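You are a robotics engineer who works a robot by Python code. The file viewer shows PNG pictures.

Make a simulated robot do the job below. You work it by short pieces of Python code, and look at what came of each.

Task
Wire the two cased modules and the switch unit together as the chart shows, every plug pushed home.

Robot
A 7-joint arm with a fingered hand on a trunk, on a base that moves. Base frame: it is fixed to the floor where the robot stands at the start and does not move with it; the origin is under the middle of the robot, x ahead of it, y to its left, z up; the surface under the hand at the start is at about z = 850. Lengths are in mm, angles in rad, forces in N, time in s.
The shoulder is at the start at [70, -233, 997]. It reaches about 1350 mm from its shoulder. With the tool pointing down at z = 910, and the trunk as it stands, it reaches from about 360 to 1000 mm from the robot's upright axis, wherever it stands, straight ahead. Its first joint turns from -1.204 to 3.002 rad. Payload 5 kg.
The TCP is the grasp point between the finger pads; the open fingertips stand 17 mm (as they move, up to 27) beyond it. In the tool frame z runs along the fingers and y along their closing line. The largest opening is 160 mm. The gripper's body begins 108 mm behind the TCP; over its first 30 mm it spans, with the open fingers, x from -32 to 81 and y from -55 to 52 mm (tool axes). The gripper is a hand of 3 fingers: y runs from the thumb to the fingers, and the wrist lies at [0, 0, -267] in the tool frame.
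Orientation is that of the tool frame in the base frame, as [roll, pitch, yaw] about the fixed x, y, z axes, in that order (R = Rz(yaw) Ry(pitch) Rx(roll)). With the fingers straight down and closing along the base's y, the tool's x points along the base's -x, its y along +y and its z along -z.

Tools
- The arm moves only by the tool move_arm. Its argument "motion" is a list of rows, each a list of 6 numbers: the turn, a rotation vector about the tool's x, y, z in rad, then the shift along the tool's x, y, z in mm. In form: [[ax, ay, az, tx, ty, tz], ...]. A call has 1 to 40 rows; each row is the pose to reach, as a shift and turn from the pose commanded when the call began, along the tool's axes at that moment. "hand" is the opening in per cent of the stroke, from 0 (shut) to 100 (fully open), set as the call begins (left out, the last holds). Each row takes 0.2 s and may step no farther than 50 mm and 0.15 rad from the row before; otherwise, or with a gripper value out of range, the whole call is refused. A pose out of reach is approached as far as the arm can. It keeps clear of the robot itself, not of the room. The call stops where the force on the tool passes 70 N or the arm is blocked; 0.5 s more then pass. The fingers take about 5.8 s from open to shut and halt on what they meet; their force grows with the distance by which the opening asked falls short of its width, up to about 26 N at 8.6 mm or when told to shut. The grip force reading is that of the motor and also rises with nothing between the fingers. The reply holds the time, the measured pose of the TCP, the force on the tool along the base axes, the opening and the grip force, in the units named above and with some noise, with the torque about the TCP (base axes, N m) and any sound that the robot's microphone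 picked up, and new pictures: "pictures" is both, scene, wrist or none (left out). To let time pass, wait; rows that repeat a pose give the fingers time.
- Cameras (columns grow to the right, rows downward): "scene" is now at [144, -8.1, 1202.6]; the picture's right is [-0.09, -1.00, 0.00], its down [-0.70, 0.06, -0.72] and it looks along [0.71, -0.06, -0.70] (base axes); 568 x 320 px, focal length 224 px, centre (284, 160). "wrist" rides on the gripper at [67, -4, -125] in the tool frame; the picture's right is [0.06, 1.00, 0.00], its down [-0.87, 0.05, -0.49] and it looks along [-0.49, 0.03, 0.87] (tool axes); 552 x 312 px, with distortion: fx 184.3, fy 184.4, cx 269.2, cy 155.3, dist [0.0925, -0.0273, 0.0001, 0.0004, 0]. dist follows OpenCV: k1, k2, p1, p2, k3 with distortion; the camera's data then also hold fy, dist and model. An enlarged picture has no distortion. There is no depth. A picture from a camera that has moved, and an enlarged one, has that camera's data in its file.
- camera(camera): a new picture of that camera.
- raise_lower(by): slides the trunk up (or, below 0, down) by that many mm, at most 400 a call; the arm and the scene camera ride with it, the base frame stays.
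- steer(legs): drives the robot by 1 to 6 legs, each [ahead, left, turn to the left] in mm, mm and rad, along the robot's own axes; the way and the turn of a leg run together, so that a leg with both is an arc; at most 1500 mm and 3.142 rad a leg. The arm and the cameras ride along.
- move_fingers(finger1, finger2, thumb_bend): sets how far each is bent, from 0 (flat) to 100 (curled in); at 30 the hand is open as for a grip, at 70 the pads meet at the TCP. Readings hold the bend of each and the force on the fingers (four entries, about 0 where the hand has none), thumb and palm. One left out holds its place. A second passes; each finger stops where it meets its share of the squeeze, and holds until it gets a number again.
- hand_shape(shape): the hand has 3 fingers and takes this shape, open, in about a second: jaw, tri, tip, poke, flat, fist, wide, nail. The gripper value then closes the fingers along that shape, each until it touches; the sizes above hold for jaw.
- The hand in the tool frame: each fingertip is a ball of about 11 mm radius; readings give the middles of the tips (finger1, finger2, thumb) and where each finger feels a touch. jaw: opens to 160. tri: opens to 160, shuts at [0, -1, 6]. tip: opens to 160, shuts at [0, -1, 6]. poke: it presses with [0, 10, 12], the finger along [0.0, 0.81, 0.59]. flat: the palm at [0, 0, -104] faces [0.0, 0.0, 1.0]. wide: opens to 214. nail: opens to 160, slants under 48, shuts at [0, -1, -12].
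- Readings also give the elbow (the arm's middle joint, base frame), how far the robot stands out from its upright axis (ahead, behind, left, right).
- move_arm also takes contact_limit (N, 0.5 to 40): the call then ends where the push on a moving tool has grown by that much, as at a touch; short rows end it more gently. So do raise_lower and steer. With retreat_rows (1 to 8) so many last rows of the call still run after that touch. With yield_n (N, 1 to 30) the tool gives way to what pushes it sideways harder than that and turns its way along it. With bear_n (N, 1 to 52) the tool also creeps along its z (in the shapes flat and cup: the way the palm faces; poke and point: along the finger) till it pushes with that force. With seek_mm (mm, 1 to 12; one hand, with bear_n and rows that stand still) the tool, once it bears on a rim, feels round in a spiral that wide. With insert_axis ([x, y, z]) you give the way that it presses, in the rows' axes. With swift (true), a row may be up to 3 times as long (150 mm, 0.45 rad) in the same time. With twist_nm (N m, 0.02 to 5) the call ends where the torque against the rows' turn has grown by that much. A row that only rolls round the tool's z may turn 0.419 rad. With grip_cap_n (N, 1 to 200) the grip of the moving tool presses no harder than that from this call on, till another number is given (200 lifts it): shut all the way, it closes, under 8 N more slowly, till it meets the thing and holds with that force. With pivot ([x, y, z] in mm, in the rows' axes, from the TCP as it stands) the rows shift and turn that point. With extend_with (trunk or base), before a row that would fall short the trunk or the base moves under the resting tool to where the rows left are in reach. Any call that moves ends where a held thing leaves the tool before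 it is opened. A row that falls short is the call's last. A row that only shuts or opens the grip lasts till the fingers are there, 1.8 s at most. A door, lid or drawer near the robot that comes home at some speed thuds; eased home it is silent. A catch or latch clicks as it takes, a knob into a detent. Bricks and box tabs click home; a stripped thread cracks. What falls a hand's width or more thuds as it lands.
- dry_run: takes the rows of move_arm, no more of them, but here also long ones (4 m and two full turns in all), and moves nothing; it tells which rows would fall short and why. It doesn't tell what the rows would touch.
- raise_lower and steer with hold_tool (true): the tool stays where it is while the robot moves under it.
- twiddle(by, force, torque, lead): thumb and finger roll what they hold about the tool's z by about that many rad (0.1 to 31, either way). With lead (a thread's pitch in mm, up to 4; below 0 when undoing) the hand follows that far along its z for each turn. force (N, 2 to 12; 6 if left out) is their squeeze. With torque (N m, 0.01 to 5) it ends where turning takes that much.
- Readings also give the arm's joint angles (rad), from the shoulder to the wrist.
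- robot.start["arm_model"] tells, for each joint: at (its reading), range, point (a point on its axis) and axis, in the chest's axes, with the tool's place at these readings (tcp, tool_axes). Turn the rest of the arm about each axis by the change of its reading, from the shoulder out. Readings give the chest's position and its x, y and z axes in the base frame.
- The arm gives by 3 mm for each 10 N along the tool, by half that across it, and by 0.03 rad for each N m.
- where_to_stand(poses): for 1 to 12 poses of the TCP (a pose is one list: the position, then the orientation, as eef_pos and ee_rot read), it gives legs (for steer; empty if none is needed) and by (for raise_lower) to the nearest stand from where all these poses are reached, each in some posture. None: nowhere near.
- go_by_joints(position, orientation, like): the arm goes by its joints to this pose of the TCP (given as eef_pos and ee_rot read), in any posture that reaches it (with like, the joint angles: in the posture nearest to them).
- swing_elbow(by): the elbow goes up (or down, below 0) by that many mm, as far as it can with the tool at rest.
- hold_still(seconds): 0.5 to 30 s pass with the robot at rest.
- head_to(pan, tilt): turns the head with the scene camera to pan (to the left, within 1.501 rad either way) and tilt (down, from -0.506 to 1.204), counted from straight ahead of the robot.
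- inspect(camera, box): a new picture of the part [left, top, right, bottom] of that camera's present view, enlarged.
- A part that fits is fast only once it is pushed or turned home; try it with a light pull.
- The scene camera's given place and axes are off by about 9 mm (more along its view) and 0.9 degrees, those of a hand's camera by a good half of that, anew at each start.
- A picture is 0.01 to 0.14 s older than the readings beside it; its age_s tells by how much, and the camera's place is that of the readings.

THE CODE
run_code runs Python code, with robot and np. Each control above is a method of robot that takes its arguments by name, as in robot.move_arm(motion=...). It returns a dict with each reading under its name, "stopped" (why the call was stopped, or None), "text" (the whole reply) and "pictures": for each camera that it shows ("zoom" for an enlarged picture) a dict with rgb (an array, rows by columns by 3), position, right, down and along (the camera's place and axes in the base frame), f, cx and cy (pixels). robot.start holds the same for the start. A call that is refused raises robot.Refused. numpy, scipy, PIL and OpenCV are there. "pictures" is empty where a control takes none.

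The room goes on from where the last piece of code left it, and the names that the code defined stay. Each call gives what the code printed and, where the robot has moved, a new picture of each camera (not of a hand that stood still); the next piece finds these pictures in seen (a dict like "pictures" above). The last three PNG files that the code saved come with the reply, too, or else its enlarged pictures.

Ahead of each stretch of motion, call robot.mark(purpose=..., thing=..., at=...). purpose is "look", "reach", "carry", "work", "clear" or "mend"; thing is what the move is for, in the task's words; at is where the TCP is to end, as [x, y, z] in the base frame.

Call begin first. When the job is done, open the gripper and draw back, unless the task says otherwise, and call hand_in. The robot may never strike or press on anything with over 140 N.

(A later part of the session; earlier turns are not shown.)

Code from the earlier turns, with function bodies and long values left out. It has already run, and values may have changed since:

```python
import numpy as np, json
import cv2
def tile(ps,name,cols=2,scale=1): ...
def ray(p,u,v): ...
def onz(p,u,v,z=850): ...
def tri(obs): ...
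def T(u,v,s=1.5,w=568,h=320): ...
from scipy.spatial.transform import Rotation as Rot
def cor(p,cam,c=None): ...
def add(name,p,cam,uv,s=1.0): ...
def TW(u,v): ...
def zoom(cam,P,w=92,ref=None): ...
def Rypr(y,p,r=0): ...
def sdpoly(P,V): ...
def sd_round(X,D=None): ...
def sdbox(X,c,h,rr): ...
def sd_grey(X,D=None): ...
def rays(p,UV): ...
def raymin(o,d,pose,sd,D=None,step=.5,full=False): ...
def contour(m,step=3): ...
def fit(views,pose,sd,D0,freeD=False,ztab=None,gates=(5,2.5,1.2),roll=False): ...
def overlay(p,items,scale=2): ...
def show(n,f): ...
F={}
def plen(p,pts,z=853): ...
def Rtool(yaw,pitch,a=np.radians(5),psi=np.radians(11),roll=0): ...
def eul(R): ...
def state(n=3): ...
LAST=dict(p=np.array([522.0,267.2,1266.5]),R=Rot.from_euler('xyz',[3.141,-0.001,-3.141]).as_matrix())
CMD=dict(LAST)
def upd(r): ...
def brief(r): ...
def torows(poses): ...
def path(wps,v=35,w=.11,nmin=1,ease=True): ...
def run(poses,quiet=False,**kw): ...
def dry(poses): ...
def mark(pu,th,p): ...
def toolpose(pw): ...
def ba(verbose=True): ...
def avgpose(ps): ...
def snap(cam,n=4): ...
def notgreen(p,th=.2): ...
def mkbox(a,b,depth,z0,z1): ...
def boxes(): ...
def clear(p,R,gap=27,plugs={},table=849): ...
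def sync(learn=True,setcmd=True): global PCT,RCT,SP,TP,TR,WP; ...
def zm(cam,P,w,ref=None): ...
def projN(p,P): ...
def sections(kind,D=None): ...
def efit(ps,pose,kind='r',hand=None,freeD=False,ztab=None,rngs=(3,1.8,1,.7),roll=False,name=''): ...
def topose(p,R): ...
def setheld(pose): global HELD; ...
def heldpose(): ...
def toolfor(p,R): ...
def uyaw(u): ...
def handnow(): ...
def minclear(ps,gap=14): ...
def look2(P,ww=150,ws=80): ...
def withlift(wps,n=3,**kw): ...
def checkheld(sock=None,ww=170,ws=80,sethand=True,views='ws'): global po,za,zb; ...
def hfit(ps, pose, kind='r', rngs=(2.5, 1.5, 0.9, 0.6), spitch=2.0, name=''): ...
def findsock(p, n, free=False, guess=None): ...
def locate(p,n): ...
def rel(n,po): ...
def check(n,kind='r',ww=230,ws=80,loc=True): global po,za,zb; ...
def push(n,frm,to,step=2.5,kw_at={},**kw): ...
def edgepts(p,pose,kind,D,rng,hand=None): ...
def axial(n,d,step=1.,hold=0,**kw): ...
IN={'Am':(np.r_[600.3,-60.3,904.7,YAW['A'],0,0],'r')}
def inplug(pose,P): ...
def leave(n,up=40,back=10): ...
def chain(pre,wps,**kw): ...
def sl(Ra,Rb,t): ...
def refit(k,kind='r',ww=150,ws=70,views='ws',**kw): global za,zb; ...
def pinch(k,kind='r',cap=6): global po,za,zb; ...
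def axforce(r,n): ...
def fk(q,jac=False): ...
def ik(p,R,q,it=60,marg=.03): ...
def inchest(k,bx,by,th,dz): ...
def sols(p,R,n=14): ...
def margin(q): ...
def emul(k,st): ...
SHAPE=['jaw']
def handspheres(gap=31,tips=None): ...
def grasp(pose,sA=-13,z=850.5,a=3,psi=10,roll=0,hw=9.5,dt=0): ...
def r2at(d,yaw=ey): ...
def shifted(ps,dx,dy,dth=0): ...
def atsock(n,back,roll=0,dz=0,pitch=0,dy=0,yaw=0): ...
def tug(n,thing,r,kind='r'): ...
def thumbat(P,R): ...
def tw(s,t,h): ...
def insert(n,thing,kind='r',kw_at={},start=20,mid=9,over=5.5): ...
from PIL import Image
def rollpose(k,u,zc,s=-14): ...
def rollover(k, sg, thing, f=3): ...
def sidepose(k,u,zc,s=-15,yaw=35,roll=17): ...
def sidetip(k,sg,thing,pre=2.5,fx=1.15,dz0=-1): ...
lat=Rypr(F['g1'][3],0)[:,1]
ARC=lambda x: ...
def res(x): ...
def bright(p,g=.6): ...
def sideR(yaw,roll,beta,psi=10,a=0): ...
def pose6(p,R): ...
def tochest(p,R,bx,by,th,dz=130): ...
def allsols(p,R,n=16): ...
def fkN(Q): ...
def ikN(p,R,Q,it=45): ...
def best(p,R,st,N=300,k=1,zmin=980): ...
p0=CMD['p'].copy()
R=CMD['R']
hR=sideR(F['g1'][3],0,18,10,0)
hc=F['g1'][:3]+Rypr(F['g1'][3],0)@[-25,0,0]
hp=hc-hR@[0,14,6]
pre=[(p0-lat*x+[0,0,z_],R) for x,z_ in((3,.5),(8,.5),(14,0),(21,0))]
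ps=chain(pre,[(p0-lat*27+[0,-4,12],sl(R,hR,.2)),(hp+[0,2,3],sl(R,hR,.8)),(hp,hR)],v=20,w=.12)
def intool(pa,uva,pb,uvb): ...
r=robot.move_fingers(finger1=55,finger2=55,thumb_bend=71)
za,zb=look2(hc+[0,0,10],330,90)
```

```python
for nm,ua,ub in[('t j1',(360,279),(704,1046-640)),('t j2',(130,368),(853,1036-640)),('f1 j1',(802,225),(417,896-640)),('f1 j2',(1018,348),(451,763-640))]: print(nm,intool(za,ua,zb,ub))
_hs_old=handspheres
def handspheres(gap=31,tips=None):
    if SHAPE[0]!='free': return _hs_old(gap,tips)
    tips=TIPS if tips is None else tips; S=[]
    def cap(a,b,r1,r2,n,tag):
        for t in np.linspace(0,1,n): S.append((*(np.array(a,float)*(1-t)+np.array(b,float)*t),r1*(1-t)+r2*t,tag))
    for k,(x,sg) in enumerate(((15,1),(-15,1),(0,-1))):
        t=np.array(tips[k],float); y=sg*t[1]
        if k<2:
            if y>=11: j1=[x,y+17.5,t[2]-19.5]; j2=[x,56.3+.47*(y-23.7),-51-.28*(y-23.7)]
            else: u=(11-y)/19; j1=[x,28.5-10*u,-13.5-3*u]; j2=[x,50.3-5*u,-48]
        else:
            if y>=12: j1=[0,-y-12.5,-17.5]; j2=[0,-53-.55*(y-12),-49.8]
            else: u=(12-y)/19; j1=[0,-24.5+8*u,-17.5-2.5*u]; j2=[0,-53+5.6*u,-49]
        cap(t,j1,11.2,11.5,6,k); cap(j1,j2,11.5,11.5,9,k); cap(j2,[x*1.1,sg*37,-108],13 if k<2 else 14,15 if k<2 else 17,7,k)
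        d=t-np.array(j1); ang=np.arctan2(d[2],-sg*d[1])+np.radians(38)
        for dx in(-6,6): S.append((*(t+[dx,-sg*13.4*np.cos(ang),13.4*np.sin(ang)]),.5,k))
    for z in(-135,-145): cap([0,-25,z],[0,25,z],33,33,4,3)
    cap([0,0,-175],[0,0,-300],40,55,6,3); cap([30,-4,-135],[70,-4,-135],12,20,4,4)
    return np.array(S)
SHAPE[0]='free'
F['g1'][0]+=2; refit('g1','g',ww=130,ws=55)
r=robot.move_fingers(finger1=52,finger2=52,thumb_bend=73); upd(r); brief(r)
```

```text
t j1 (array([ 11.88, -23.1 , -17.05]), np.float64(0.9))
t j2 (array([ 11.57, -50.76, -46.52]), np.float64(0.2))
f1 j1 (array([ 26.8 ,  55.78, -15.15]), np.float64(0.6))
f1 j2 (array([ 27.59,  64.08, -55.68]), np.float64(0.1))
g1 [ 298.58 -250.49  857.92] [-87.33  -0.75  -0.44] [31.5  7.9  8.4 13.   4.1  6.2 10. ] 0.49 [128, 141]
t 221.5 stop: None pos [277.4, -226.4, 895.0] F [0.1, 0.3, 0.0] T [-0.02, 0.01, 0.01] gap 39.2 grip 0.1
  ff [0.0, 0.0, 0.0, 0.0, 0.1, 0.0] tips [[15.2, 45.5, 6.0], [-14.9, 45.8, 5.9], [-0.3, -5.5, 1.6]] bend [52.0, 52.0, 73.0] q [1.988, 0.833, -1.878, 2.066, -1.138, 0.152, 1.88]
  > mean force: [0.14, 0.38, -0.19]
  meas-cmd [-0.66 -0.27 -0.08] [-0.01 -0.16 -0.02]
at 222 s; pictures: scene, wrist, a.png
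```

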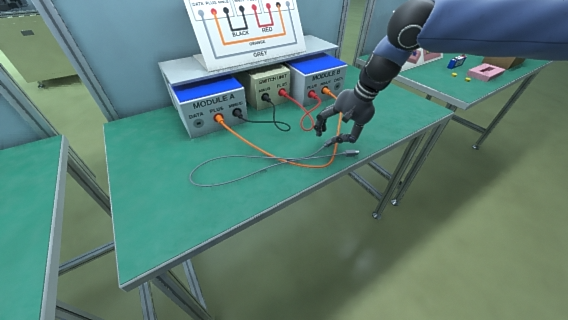

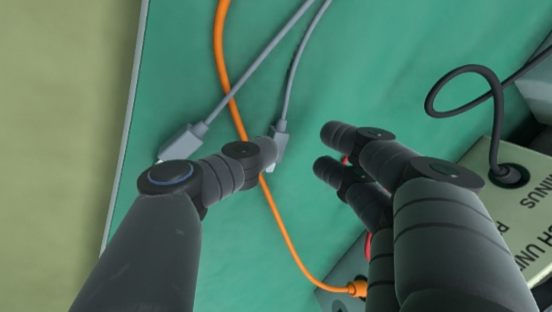

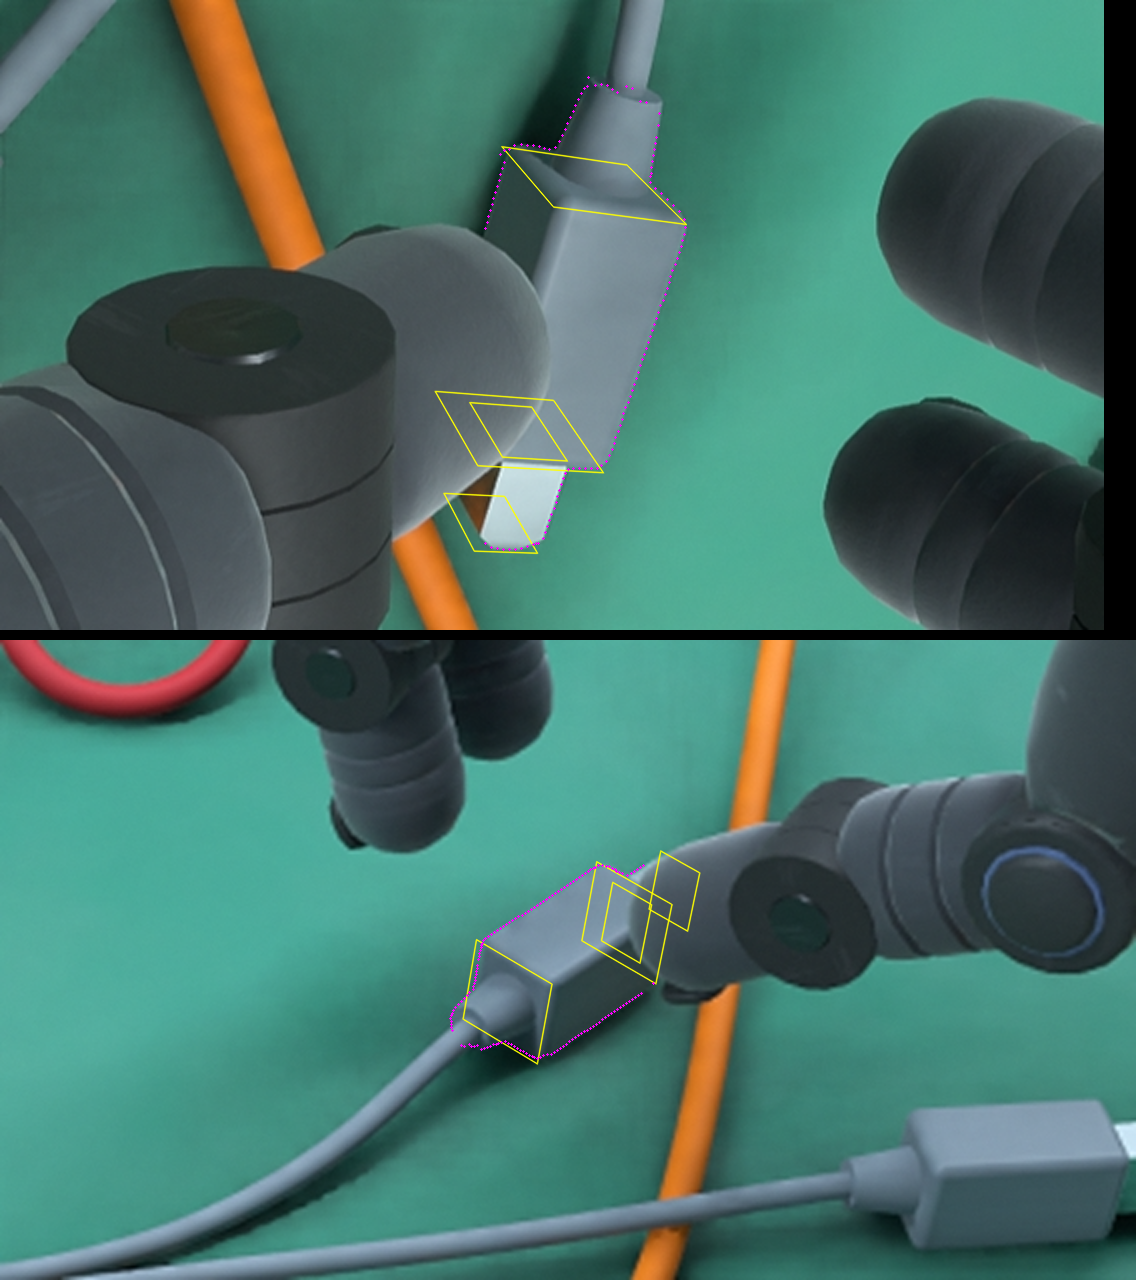

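```python
r=robot.move_fingers(finger1=51,finger2=51,thumb_bend=76); upd(r); brief(r)
def offgrasp(pose,tT,tF,sA=-14.5,psi=10,a=0,zc=13.3,dt=0,hw=7.9):
    # tT, tF: thumb and finger tip (y,z) when shut on the plug
    beta=np.degrees(np.arctan2(tF[1]-tT[1],tF[0]-tT[0])); R=sideR(pose[3],0,beta,psi,a)
    P=pose[:3]+Rypr(pose[3],0)@[sA,hw+11.3+dt,0]; P[2]=849.7+zc
    return P-R@np.array([-15,*tF]),R,beta
tT=np.array(r['fingertips'][2][1:]); tF=np.array([tT[0]+np.sqrt(36.5**2-(6-tT[1])**2),6.])
gp,gR,beta=offgrasp(F['g1'],tT,tF); print(tT,tF,beta,gp)
TIPS=[[15,tF[0]+1,6],[-15,*tF],[0,*tT]]
for t in TIPS: print(inplug(F['g1'],gp+gR@t))
print('shut',clear(gp,gR,plugs={'g1':(F['g1'],'g'),'g2':(F['g2'],'g')},table=849.7))
H0=(gR.T@(F['g1'][:3]-gp),gR.T@Rypr(F['g1'][3],0,0)); HELD=H0
for b in(25,0,-2):
    p,R=atsock('Ad',b,roll=-90); print(b,p,R[:,2],clear(p,R,plugs=IN,table=849.7))
TIPS=r['fingertips']; gp,gR,_=offgrasp(F['g1'],tT,tF,dt=-3); print('open',clear(gp,gR,plugs={'g1':(F['g1'],'g'),'g2':(F['g2'],'g')},table=849.7))
OC=np.array([onz(za,u/2,v/2,853) for u,v in[(200,0),(298,255),(440,600)]]); print(OC)
S=handspheres(); X=gp+S[:,:3]@gR.T; L=np.linspace(OC[0],OC[2],80); print('orange',(np.linalg.norm(X[:,None]-L,axis=2).min(1)-S[:,3]-3.3).min())
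```

```text
t 222.4 stop: None pos [277.4, -226.4, 895.0] F [0.2, -0.3, -0.6] T [-0.01, -0.01, -0.01] gap 35.9 grip 0.0
  ff [0.1, 0.0, 0.0, 0.0, 0.0, 0.0] tips [[14.8, 48.3, 5.9], [-15.6, 47.6, 6.3], [0.4, 0.9, -2.3]] bend [51.0, 51.0, 76.0] q [1.988, 0.833, -1.878, 2.066, -1.138, 0.152, 1.88]
  > mean force: [-0.15, -0.13, -0.19]
  meas-cmd [-0.66 -0.27 -0.08] [-0.01 -0.16 -0.02]
[ 0.9 -2.3] [36.44  6.  ] 13.143885849631618 [ 277.84 -228.56  860.56]
[-44.21  14.95   5.31]
[-14.5   19.2    5.08]
[-22.93 -19.35   5.08]
shut {'g1': [0.8, 0.1, 0.3], 'g2': [64.3, 69.0, 8.3], 'table': [-0.2, -0.4, 0.6]}
25 [575.98  86.96 923.02] [-0.19 -0.96 -0.22] {'A': (25.1, 2), 'Ap': [62.7, 55.8, 54.7], 'table': [14.8, 10.2, 61.8]}
0 [600.68  83.11 923.02] [-0.19 -0.96 -0.22] {'A': (0.1, 2), 'Ap': [55.0, 54.7, 53.2], 'table': [14.8, 10.2, 61.8]}
-2 [602.66  82.8  923.02] [-0.19 -0.96 -0.22] {'A': (-1.9, 2), 'Ap': [54.8, 54.7, 52.9], 'table': [14.8, 10.2, 61.8]}
open {'g1': [8.8, 7.9, 3.4], 'g2': [72.1, 76.6, 6.9], 'table': [2.4, 1.8, 0.6]}
[[ 252.37 -209.85  853.  ]
 [ 268.68 -234.78  853.  ]
 [ 298.64 -278.54  853.  ]]
orange -1.480587565489988
at 222 s; pictures: scene, wrist
```

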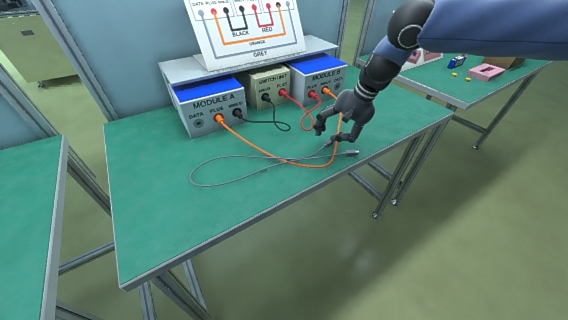

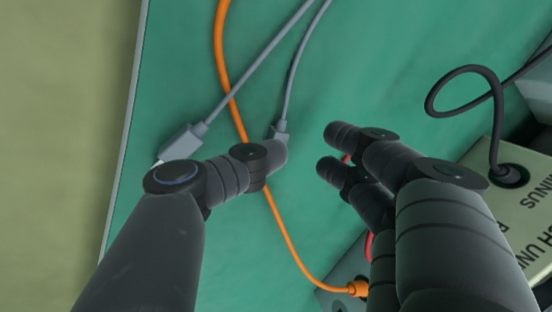

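```python
GK=dict(sA=-15,psi=9,a=1.5)
gp,gR,beta=offgrasp(F['g1'],tT,tF,**GK); TIPS=[[15,tF[0],6],[-15,*tF],[0,*tT]]
HELD=(gR.T@(F['g1'][:3]-gp),gR.T@Rypr(F['g1'][3],0,0)); print(clear(*atsock('Ad',0,roll=-90),plugs=IN,table=849.7))
w1=offgrasp(F['g1'],tT,tF,dt=-4,zc=32,**GK)[:2]; w2=offgrasp(F['g1'],tT,tF,dt=-3,zc=19,**GK)[:2]; w3=offgrasp(F['g1'],tT,tF,dt=0,zc=15,**GK)[:2]
mark('reach','grey lead, first plug',w3[0])
r=run(path([w1,w2,w3],v=7),grip_cap_n=8); TIPS=r['fingertips']
r=run([(CMD['p'],CMD['R'])]*2,bear_n=2); sync()
refit('g1','g',ww=170,ws=60)
for t in LAST['r']['fingertips']: print(inplug(F['g1'],TP+TR@t))
```

```text
{'A': (3.2, 2), 'Ap': [54.0, 54.8, 53.2], 'table': [14.9, 10.2, 61.6]}
t 224.1 stop: None pos [277.3, -229.6, 861.0] F [-1.1, -0.6, 3.2] T [0.05, 0.01, 0.02] gap 35.5 grip 1.2
  ff [0.0, 0.1, 0.1, 0.0, 2.9, 0.0] tips [[14.8, 48.3, 5.9], [-15.6, 47.6, 6.3], [0.4, 0.9, -2.3]] bend [51.0, 51.0, 77.0] q [1.976, 0.766, -1.922, 2.04, -1.18, 0.12, 1.939]
  > touch: [-, -, [5.8, 1.5, 12.0]]
  > joints allow a turn about the tool's z of: [1.047, -5.061]
  meas-cmd [-0.64 -2.15 -1.02] [ 0.16  0.02 -0.09]
t 225.0 stop: None pos [278.8, -229.6, 863.1] F [0.5, 0.7, 4.2] T [0.04, 0.01, -0.01] gap 37.4 grip 1.9
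  ff [0.0, 0.0, 0.0, 0.0, 3.9, 0.1] tips [[14.8, 48.3, 5.9], [-15.6, 47.6, 6.3], [-0.3, -2.4, -0.6]] bend [51.0, 51.0, 74.0] q [1.977, 0.768, -1.92, 2.042, -1.18, 0.122, 1.941]
  > mean force: [1.3, 0.38, 4.3]
  > touch: [-, -, [6.6, -0.9, 13.4]]
  > joints allow a turn about the tool's z of: [1.047, -5.061]
  meas-cmd [0. 0. 0.] [ 0.2  -0.15 -0.08]
tool [ 278.35 -227.96  863.14] -cmd [-0.45  1.64  0.04] [ 0.13 -0.17 -0.03]
g1 [ 300.28 -249.54  858.5 ] [-87.84  -0.57  -1.01] [31.5  7.9  8.4 13.   4.1  6.2 10. ] 0.43 [136, 144]
[-45.08  24.16   9.48]
[-14.99  28.58   9.67]
[-21.69 -23.49   4.68]
at 225 s; pictures: scene, wrist, a.png
```

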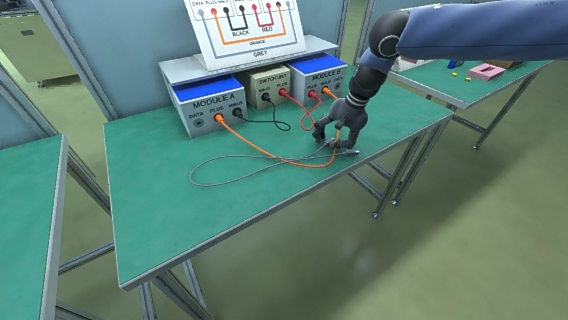

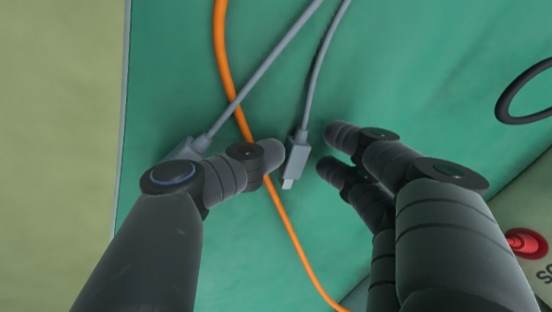

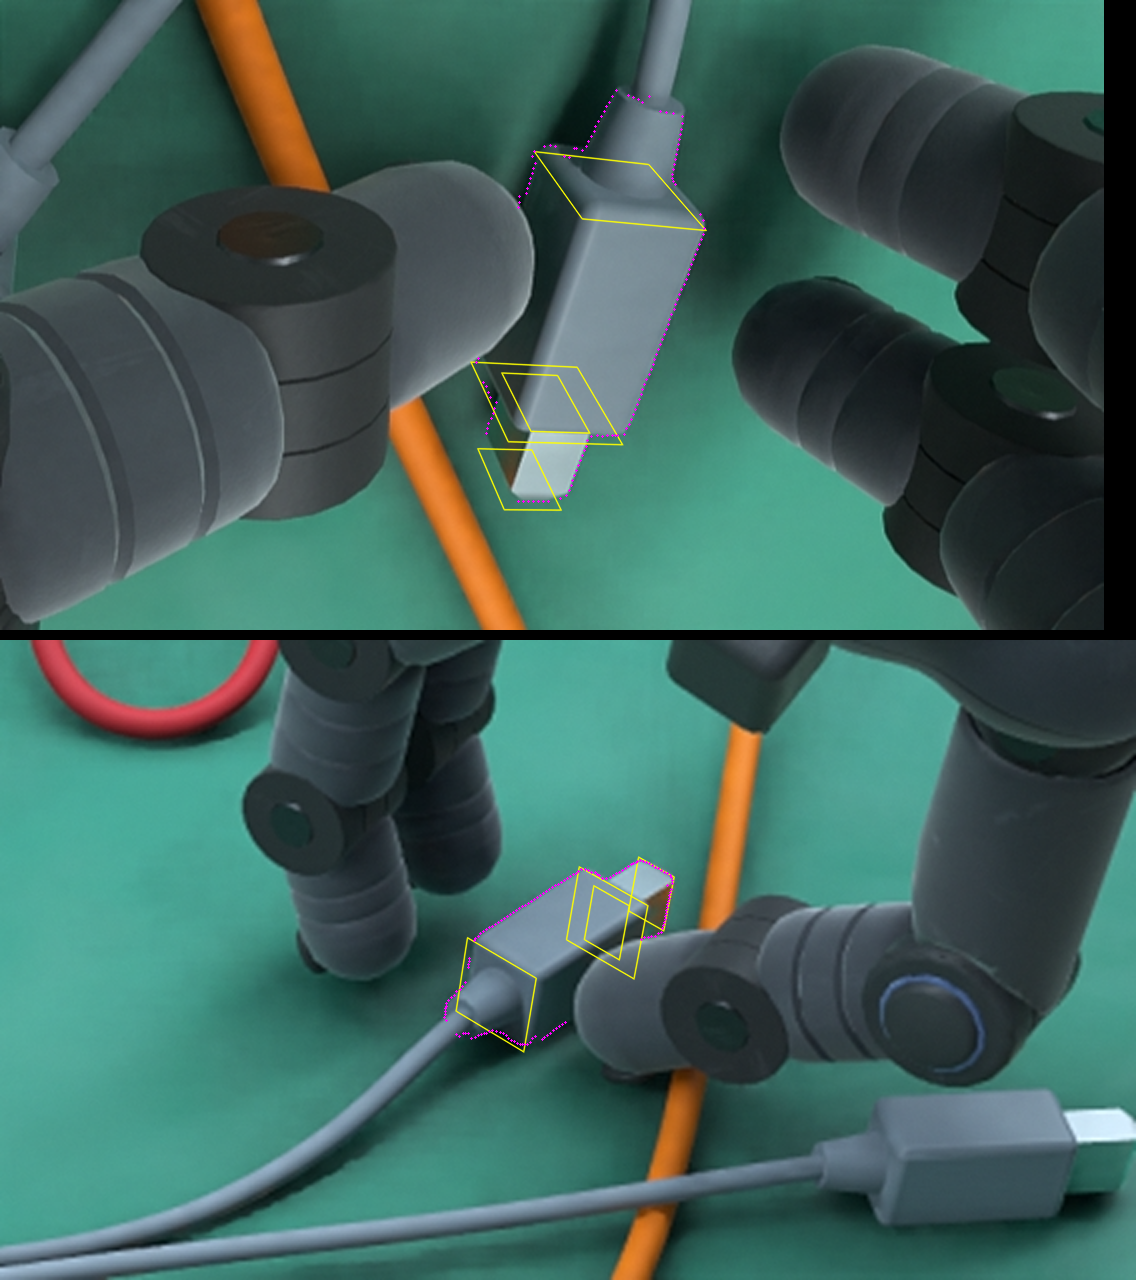

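```python
r=robot.move_fingers(finger1=55,finger2=55,thumb_bend=76.5); upd(r); brief(r); sync(setcmd=False)
refit('g1','g',ww=170,ws=60)
for t in LAST['r']['fingertips']: print(inplug(F['g1'],TP+TR@t))
```

```text
t 226.3 stop: None pos [279.2, -229.3, 863.1] F [1.6, 0.8, 4.3] T [0.01, -0.05, -0.02] gap 30.4 grip 2.3
  ff [0.0, 0.1, 0.1, 0.0, 4.5, 0.0] tips [[14.4, 40.5, 6.3], [-15.0, 41.5, 5.7], [-0.2, -1.1, -0.4]] bend [55.0, 55.0, 75.0] q [1.976, 0.768, -1.92, 2.042, -1.18, 0.122, 1.941]
  > mean force: [0.31, 0.14, 3.47]
  > touch: [-, -, [7.6, -1.4, 13.5]]
  meas-cmd [ 0.85 -1.34 -0.04] [ 0.06  0.02 -0.06]
tool [ 278.77 -227.67  863.13] -cmd [ 0.42  0.29 -0.01] [-0.01  0.01  0.  ]
g1 [ 300.24 -248.1   859.  ] [-87.62  -0.73  -1.31] [31.5  7.9  8.4 13.   4.1  6.2 10. ] 0.45 [155, 121]
[-42.17  17.41   6.81]
[-13.31  22.97   8.34]
[-20.92 -21.72   4.27]
at 226 s; pictures: scene, wrist, a.png
```

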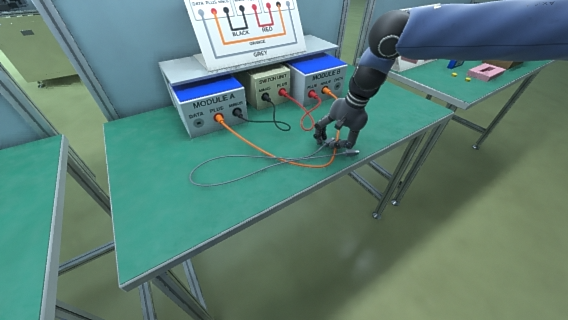

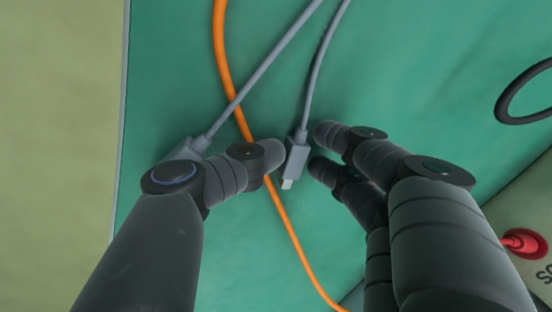

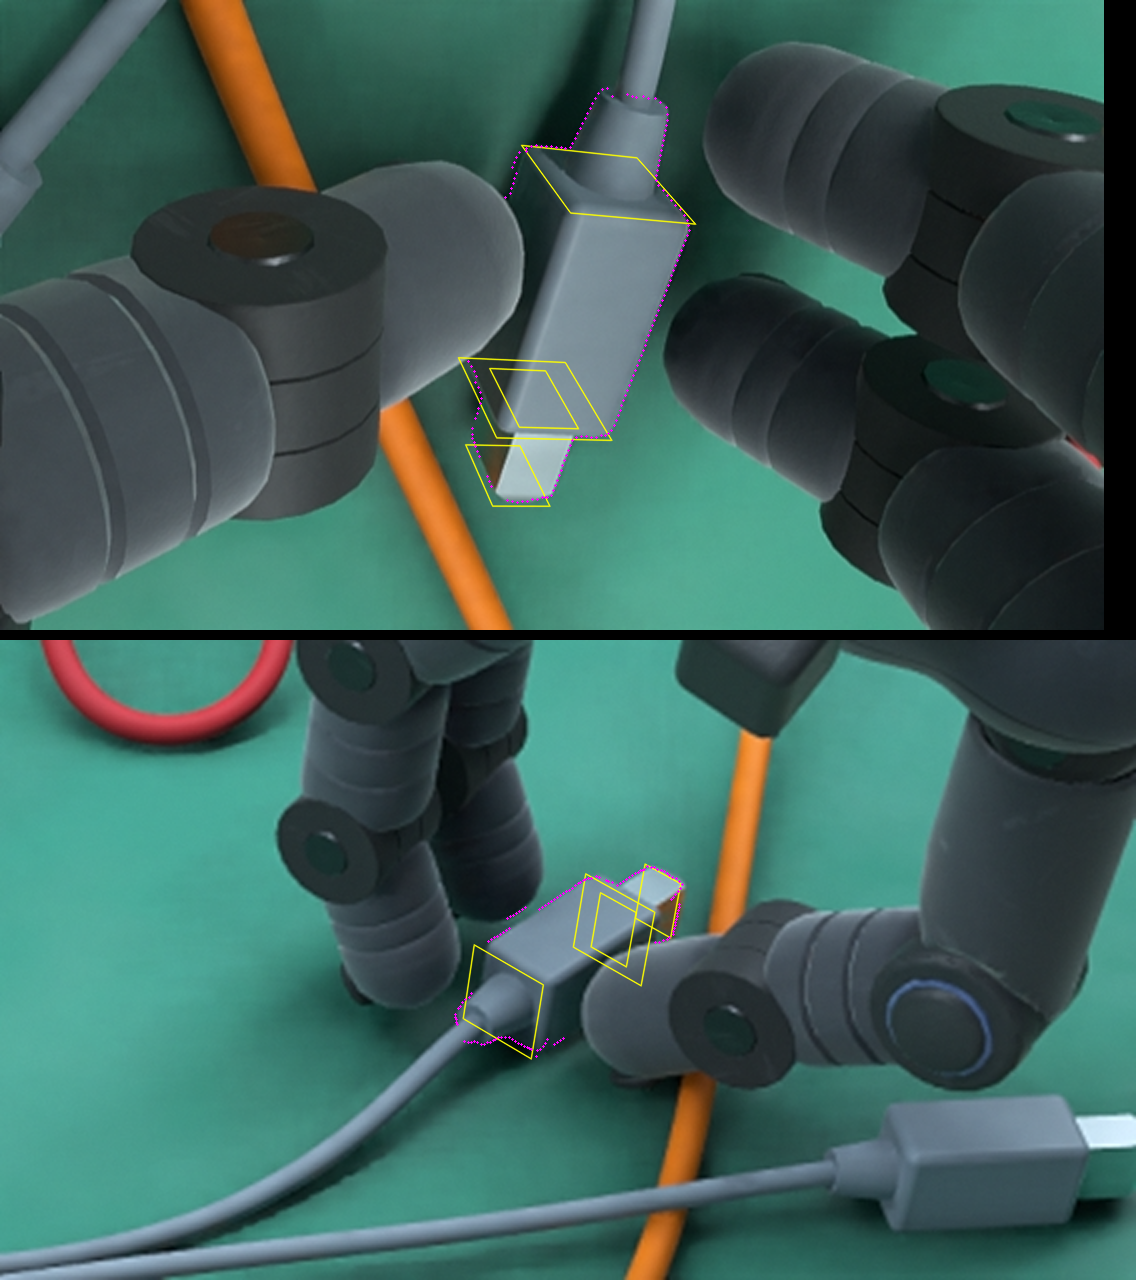

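```python
p0=CMD['p'].copy(); R0_=CMD['R']; axp=Rypr(F['g1'][3],0)[:,0]
R1=Rot.from_rotvec(Rypr(F['g1'][3],0)[:,1]*np.radians(1.2)).as_matrix()@R0_
r=run([(p0+[0,0,2.8],R0_),(p0+[0,0,3]-axp*1.2,R1),(p0+[0,0,3]-axp*1.2,R1)]); sync()
for t in LAST['r']['fingertips']: print(inplug(F['g1'],TP+TR@t),(TP+TR@t)[2])
```

```text
t 227.3 stop: None pos [276.8, -227.0, 864.9] F [-0.8, 0.3, 0.4] T [0.03, -0.06, 0.03] gap 30.1 grip 0.0
  ff [0.1, 0.0, 0.0, 0.0, 0.0, 0.0] tips [[14.4, 40.5, 6.3], [-15.0, 41.5, 5.7], [-0.2, -1.1, -0.4]] bend [55.0, 55.0, 76.0] q [1.976, 0.771, -1.915, 2.04, -1.18, 0.136, 1.939]
  > joints allow a turn about the tool's z of: [1.047, -5.061]
  meas-cmd [-1.5  -0.24 -1.24] [-0.46  0.11  0.06]
tool [ 277.51 -227.01  864.44] -cmd [-0.79 -0.25 -1.69] [-0.34  0.19 -0.04]
[-42.81  16.2    8.32] 867.3231978951451
[-13.93  21.74   9.39] 868.3892041391144
[-21.63 -22.95   5.58] 864.5873624260092
at 227 s; pictures: scene, wrist
```

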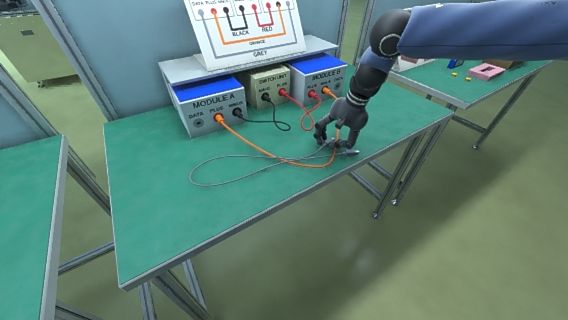

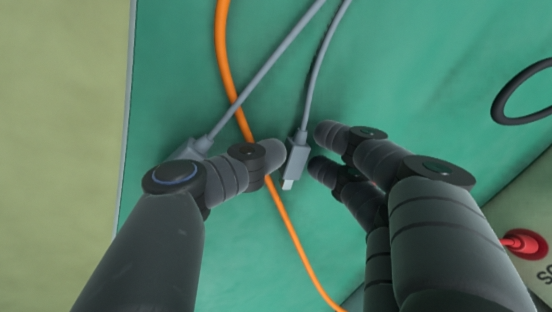

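```python
r=robot.move_fingers(thumb_bend=77); upd(r); brief(r); sync()
tz=[(TP+TR@t)[2] for t in r['fingertips']]; print(tz)
dz=min(tz[2]-863.4,tz[0]-1.0-863.2); print(dz)
r=run([(CMD['p']-[0,0,dz*.6],CMD['R']),(CMD['p']-[0,0,dz],CMD['R'])]); sync(setcmd=False)
for t in LAST['r']['fingertips']: print(inplug(F['g1'],TP+TR@t),(TP+TR@t)[2])
```

```text
t 228.2 stop: None pos [276.9, -226.9, 864.5] F [0.5, -0.2, -1.0] T [0.03, 0.01, -0.01] gap 28.2 grip 0.1
  ff [0.1, 0.0, 0.0, 0.1, 0.0, 0.0] tips [[14.4, 40.5, 6.3], [-15.0, 41.5, 5.7], [0.3, 0.6, -1.6]] bend [55.0, 55.0, 77.0] q [1.976, 0.771, -1.915, 2.04, -1.18, 0.136, 1.939]
  > mean force: [-0.02, 0.02, -0.05]
  meas-cmd [-0.61  0.11  0.06] [-0.12 -0.08  0.1 ]
tool [ 277.6  -226.95  863.98] -cmd [ 0.09  0.06 -0.47] [-0.02 -0.01 -0.01]
[np.float64(866.8530873105312), np.float64(867.9281945592163), np.float64(865.6679696347646)]
2.267969634764654
t 228.9 stop: None pos [277.3, -227.2, 860.9] F [0.6, -0.4, 0.3] T [-0.02, 0.0, -0.01] gap 28.2 grip 0.1
  ff [0.1, 0.1, 0.0, 0.1, 0.0, 0.0] tips [[14.4, 40.5, 6.3], [-15.0, 41.5, 5.7], [0.3, 0.6, -1.6]] bend [55.0, 55.0, 77.0] q [1.972, 0.771, -1.915, 2.042, -1.178, 0.133, 1.941]
  > joints allow a turn about the tool's z of: [1.047, -5.061]
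  meas-cmd [-0.3  -0.25 -0.81] [-0.1  -0.07  0.11]
tool [ 276.35 -226.04  862.73] -cmd [-1.26  0.91  1.02] [-0.04 -0.15  0.01]
[-43.83  15.07   6.69] 865.6903967069537
[-14.96  20.61   7.8 ] 866.8047340819717
[-23.39 -22.79   5.42] 864.4222688024753
at 229 s; pictures: scene, wrist
```

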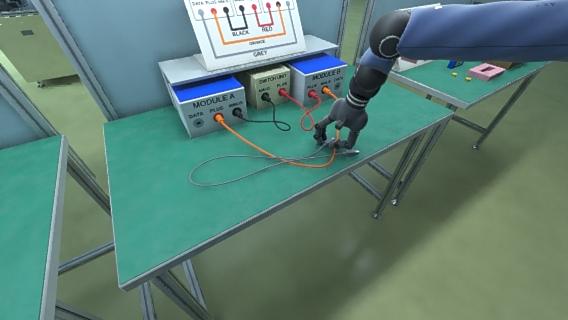

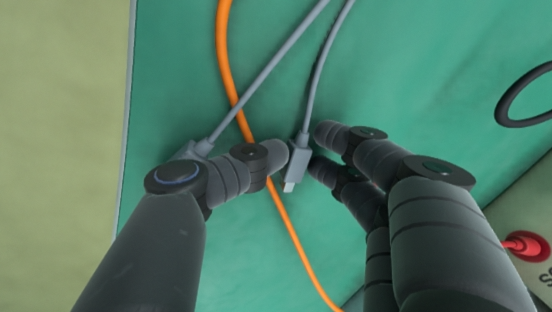

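```python
r=robot.move_fingers(finger1=64,finger2=64,thumb_bend=79); upd(r); brief(r); sync()
za,zb=look2(F['g1'][:3]+Rypr(*F['g1'][3:])@[-14,0,0],150,55)
po,ims=efit([za,zb],F['g1'],'g',hand=handnow(),rngs=(3,2,1.2,.7),roll=True); tile(ims,'a.png',1); setheld(po)
for t in LAST['r']['fingertips']: print(inplug(po,TP+TR@t),(TP+TR@t)[2])
```

```text
t 230.2 stop: None pos [277.4, -227.1, 861.3] F [0.7, 0.8, 2.1] T [0.04, -0.04, 0.0] gap 21.6 grip 2.7
  ff [1.6, 1.8, 0.0, 0.0, 2.7, 0.0] tips [[14.9, 35.2, 7.0], [-15.1, 35.0, 6.7], [-0.2, 3.0, -2.2]] bend [58.0, 58.0, 78.0] q [1.972, 0.773, -1.915, 2.042, -1.178, 0.133, 1.941]
  > mean force: [0.13, 0.04, 0.19]
  > touch: [[13.2, 25.8, 9.7], [-14.0, 26.0, 5.3], [-2.2, 12.3, -1.0]]
  meas-cmd [-0.2  -0.15 -0.41] [-0.1  -0.07  0.11]
tool [ 276.5  -226.    863.25] -cmd [-1.1   0.95  1.54] [-0.03 -0.2   0.03]
 [ 297.31 -248.62  860.72] [-88.55   0.83  -0.96] [31.5  7.9  8.4 13.   4.1  6.2 10. ] 0.38 [99, 112]
in hand [-26.33  14.76   6.34] [-0.98 -0.17 -0.04]
[-44.15  12.45   3.62] 864.3428324671949
[-14.58  17.48   4.17] 864.8958629404938
[-23.4  -17.82   5.35] 866.0765027884592
at 230 s; pictures: scene, wrist, a.png
```

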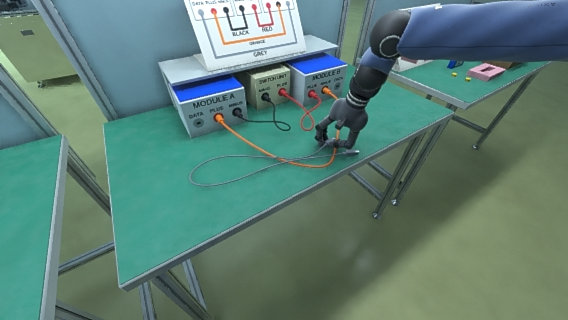

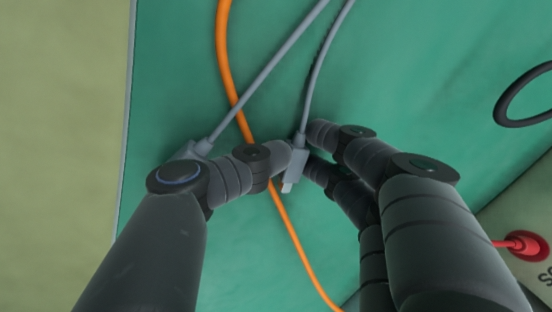

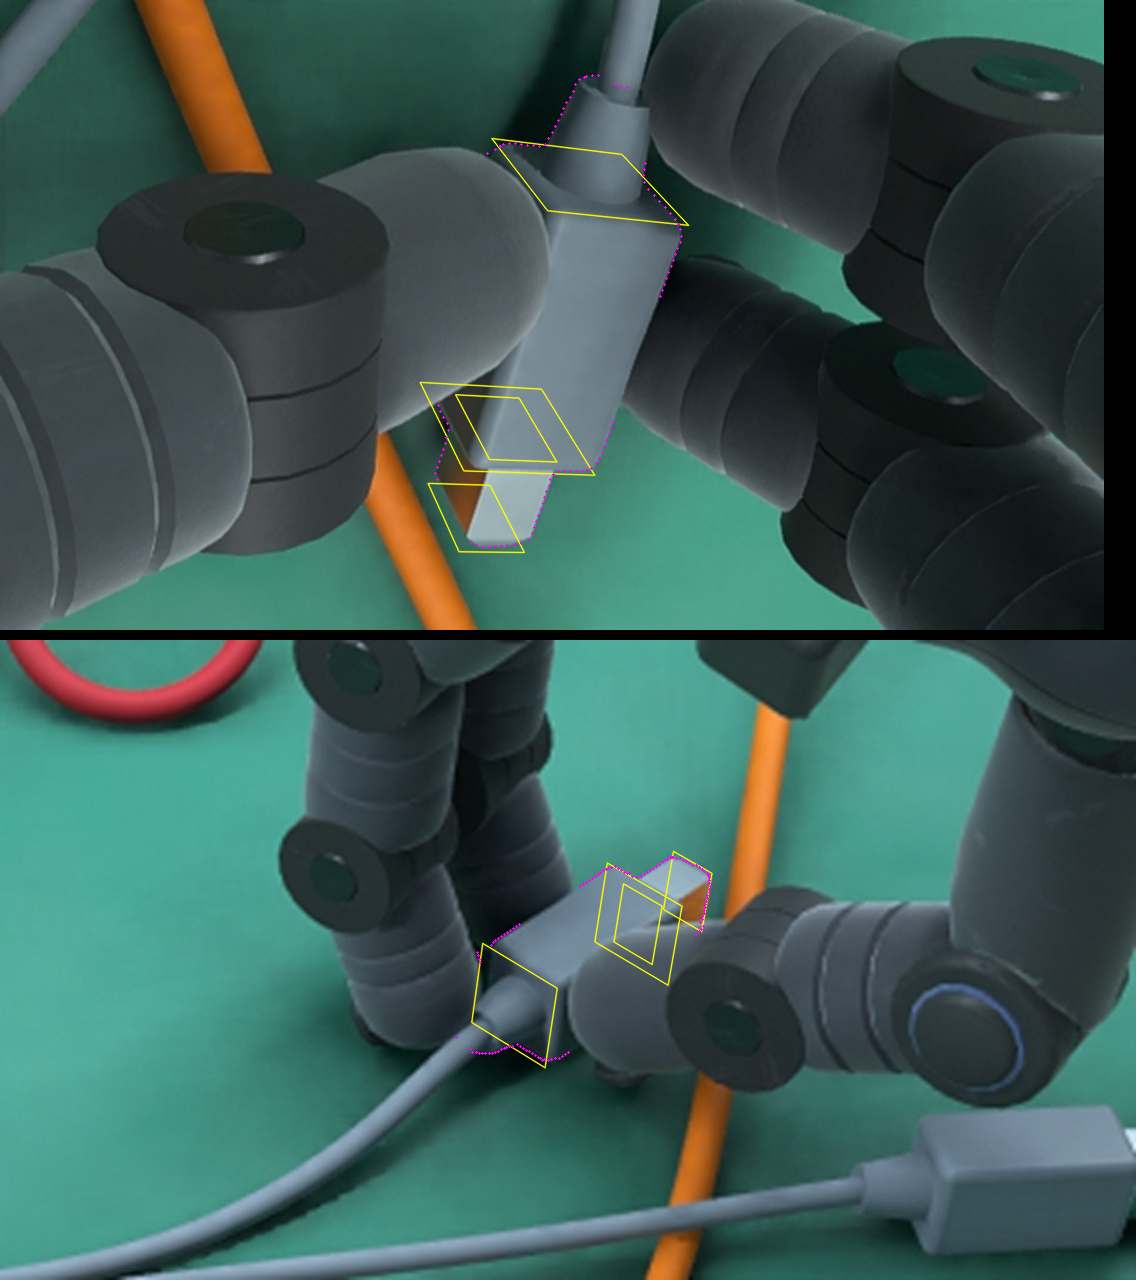

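```python
th='grey lead, first plug to A DATA'
mark('carry',th,atsock('Ad',25,roll=-90)[0])
r=run([(CMD['p']+[0,0,z_],CMD['R']) for z_ in(3,9,16)],grip_cap_n=10); sync()
def heldfit(ww=150,ws=55,**kw):
    global za,zb,po
    hp=heldpose(); za,zb=look2(hp[:3]+Rypr(*hp[3:])@[-12,0,0],ww,ws)
    po,ims=hfit([za],hp,'g'); setheld(po); tile(ims+[overlay(zb,[(po,'g')])],'a.png',1)
heldfit()
```

```text
t 231.2 stop: None pos [279.0, -228.4, 878.2] F [0.7, 0.4, -1.1] T [0.03, 0.03, 0.01] gap 20.6 grip 4.5
  ff [1.6, 2.8, 0.1, 0.0, 4.3, 0.0] tips [[14.7, 35.1, 8.2], [-15.2, 34.9, 7.7], [0.0, 5.1, -3.9]] bend [58.0, 57.0, 79.0] q [1.988, 0.771, -1.901, 2.037, -1.196, 0.155, 1.941]
  > touch: [[14.2, 26.4, 7.9], [-14.2, 27.7, 3.0], [-2.5, 14.0, 0.2]]
  > joints allow a turn about the tool's z of: [1.047, -5.061]
  meas-cmd [ 2.5  -2.4  -1.05] [-0.07  0.13  0.08]
tool [ 277.75 -227.48  878.64] -cmd [ 1.24 -1.48 -0.61] [-0.02  0.02 -0.05]
 held [ 297.9  -250.28  877.74] [-92.82   4.87  -3.25] moved [ 0.16 -0.66  1.61] [-4.22  4.02 -2.27] rms 0.25
in hand [-26.37  14.5    4.61] [-0.97 -0.22 -0.13]
at 231 s; pictures: scene, wrist, a.png
```

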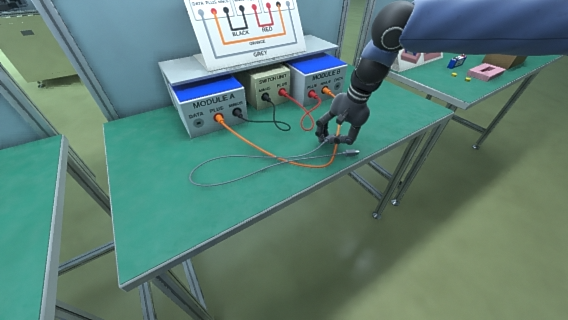

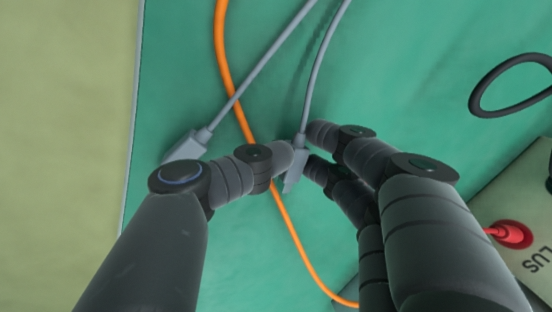

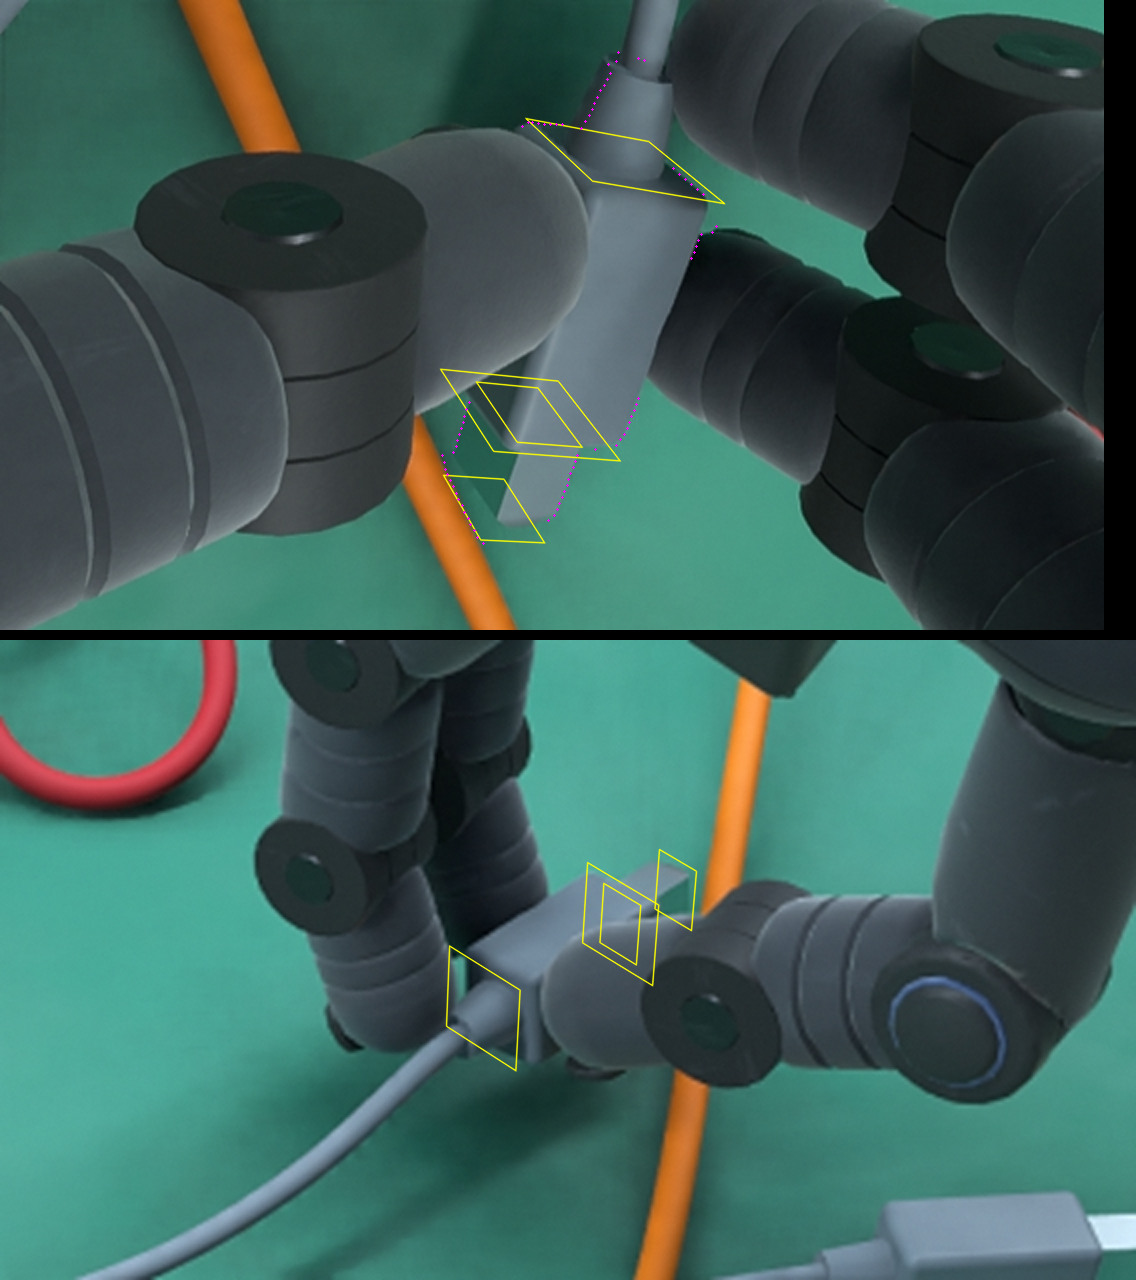

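```python
hp=heldpose(); za,zb=look2(hp[:3]+Rypr(*hp[3:])@[-14,0,0],130,32)
def big(p,g=.7): return cv2.resize((255*(p['rgb']/255.)**g).astype(np.uint8),None,fx=3,fy=3,interpolation=cv2.INTER_CUBIC)
Image.fromarray(big(za)).save('a.png'); Image.fromarray(big(zb)).save('b.png')
```

```text
at 231 s; pictures: a.png, b.png
```

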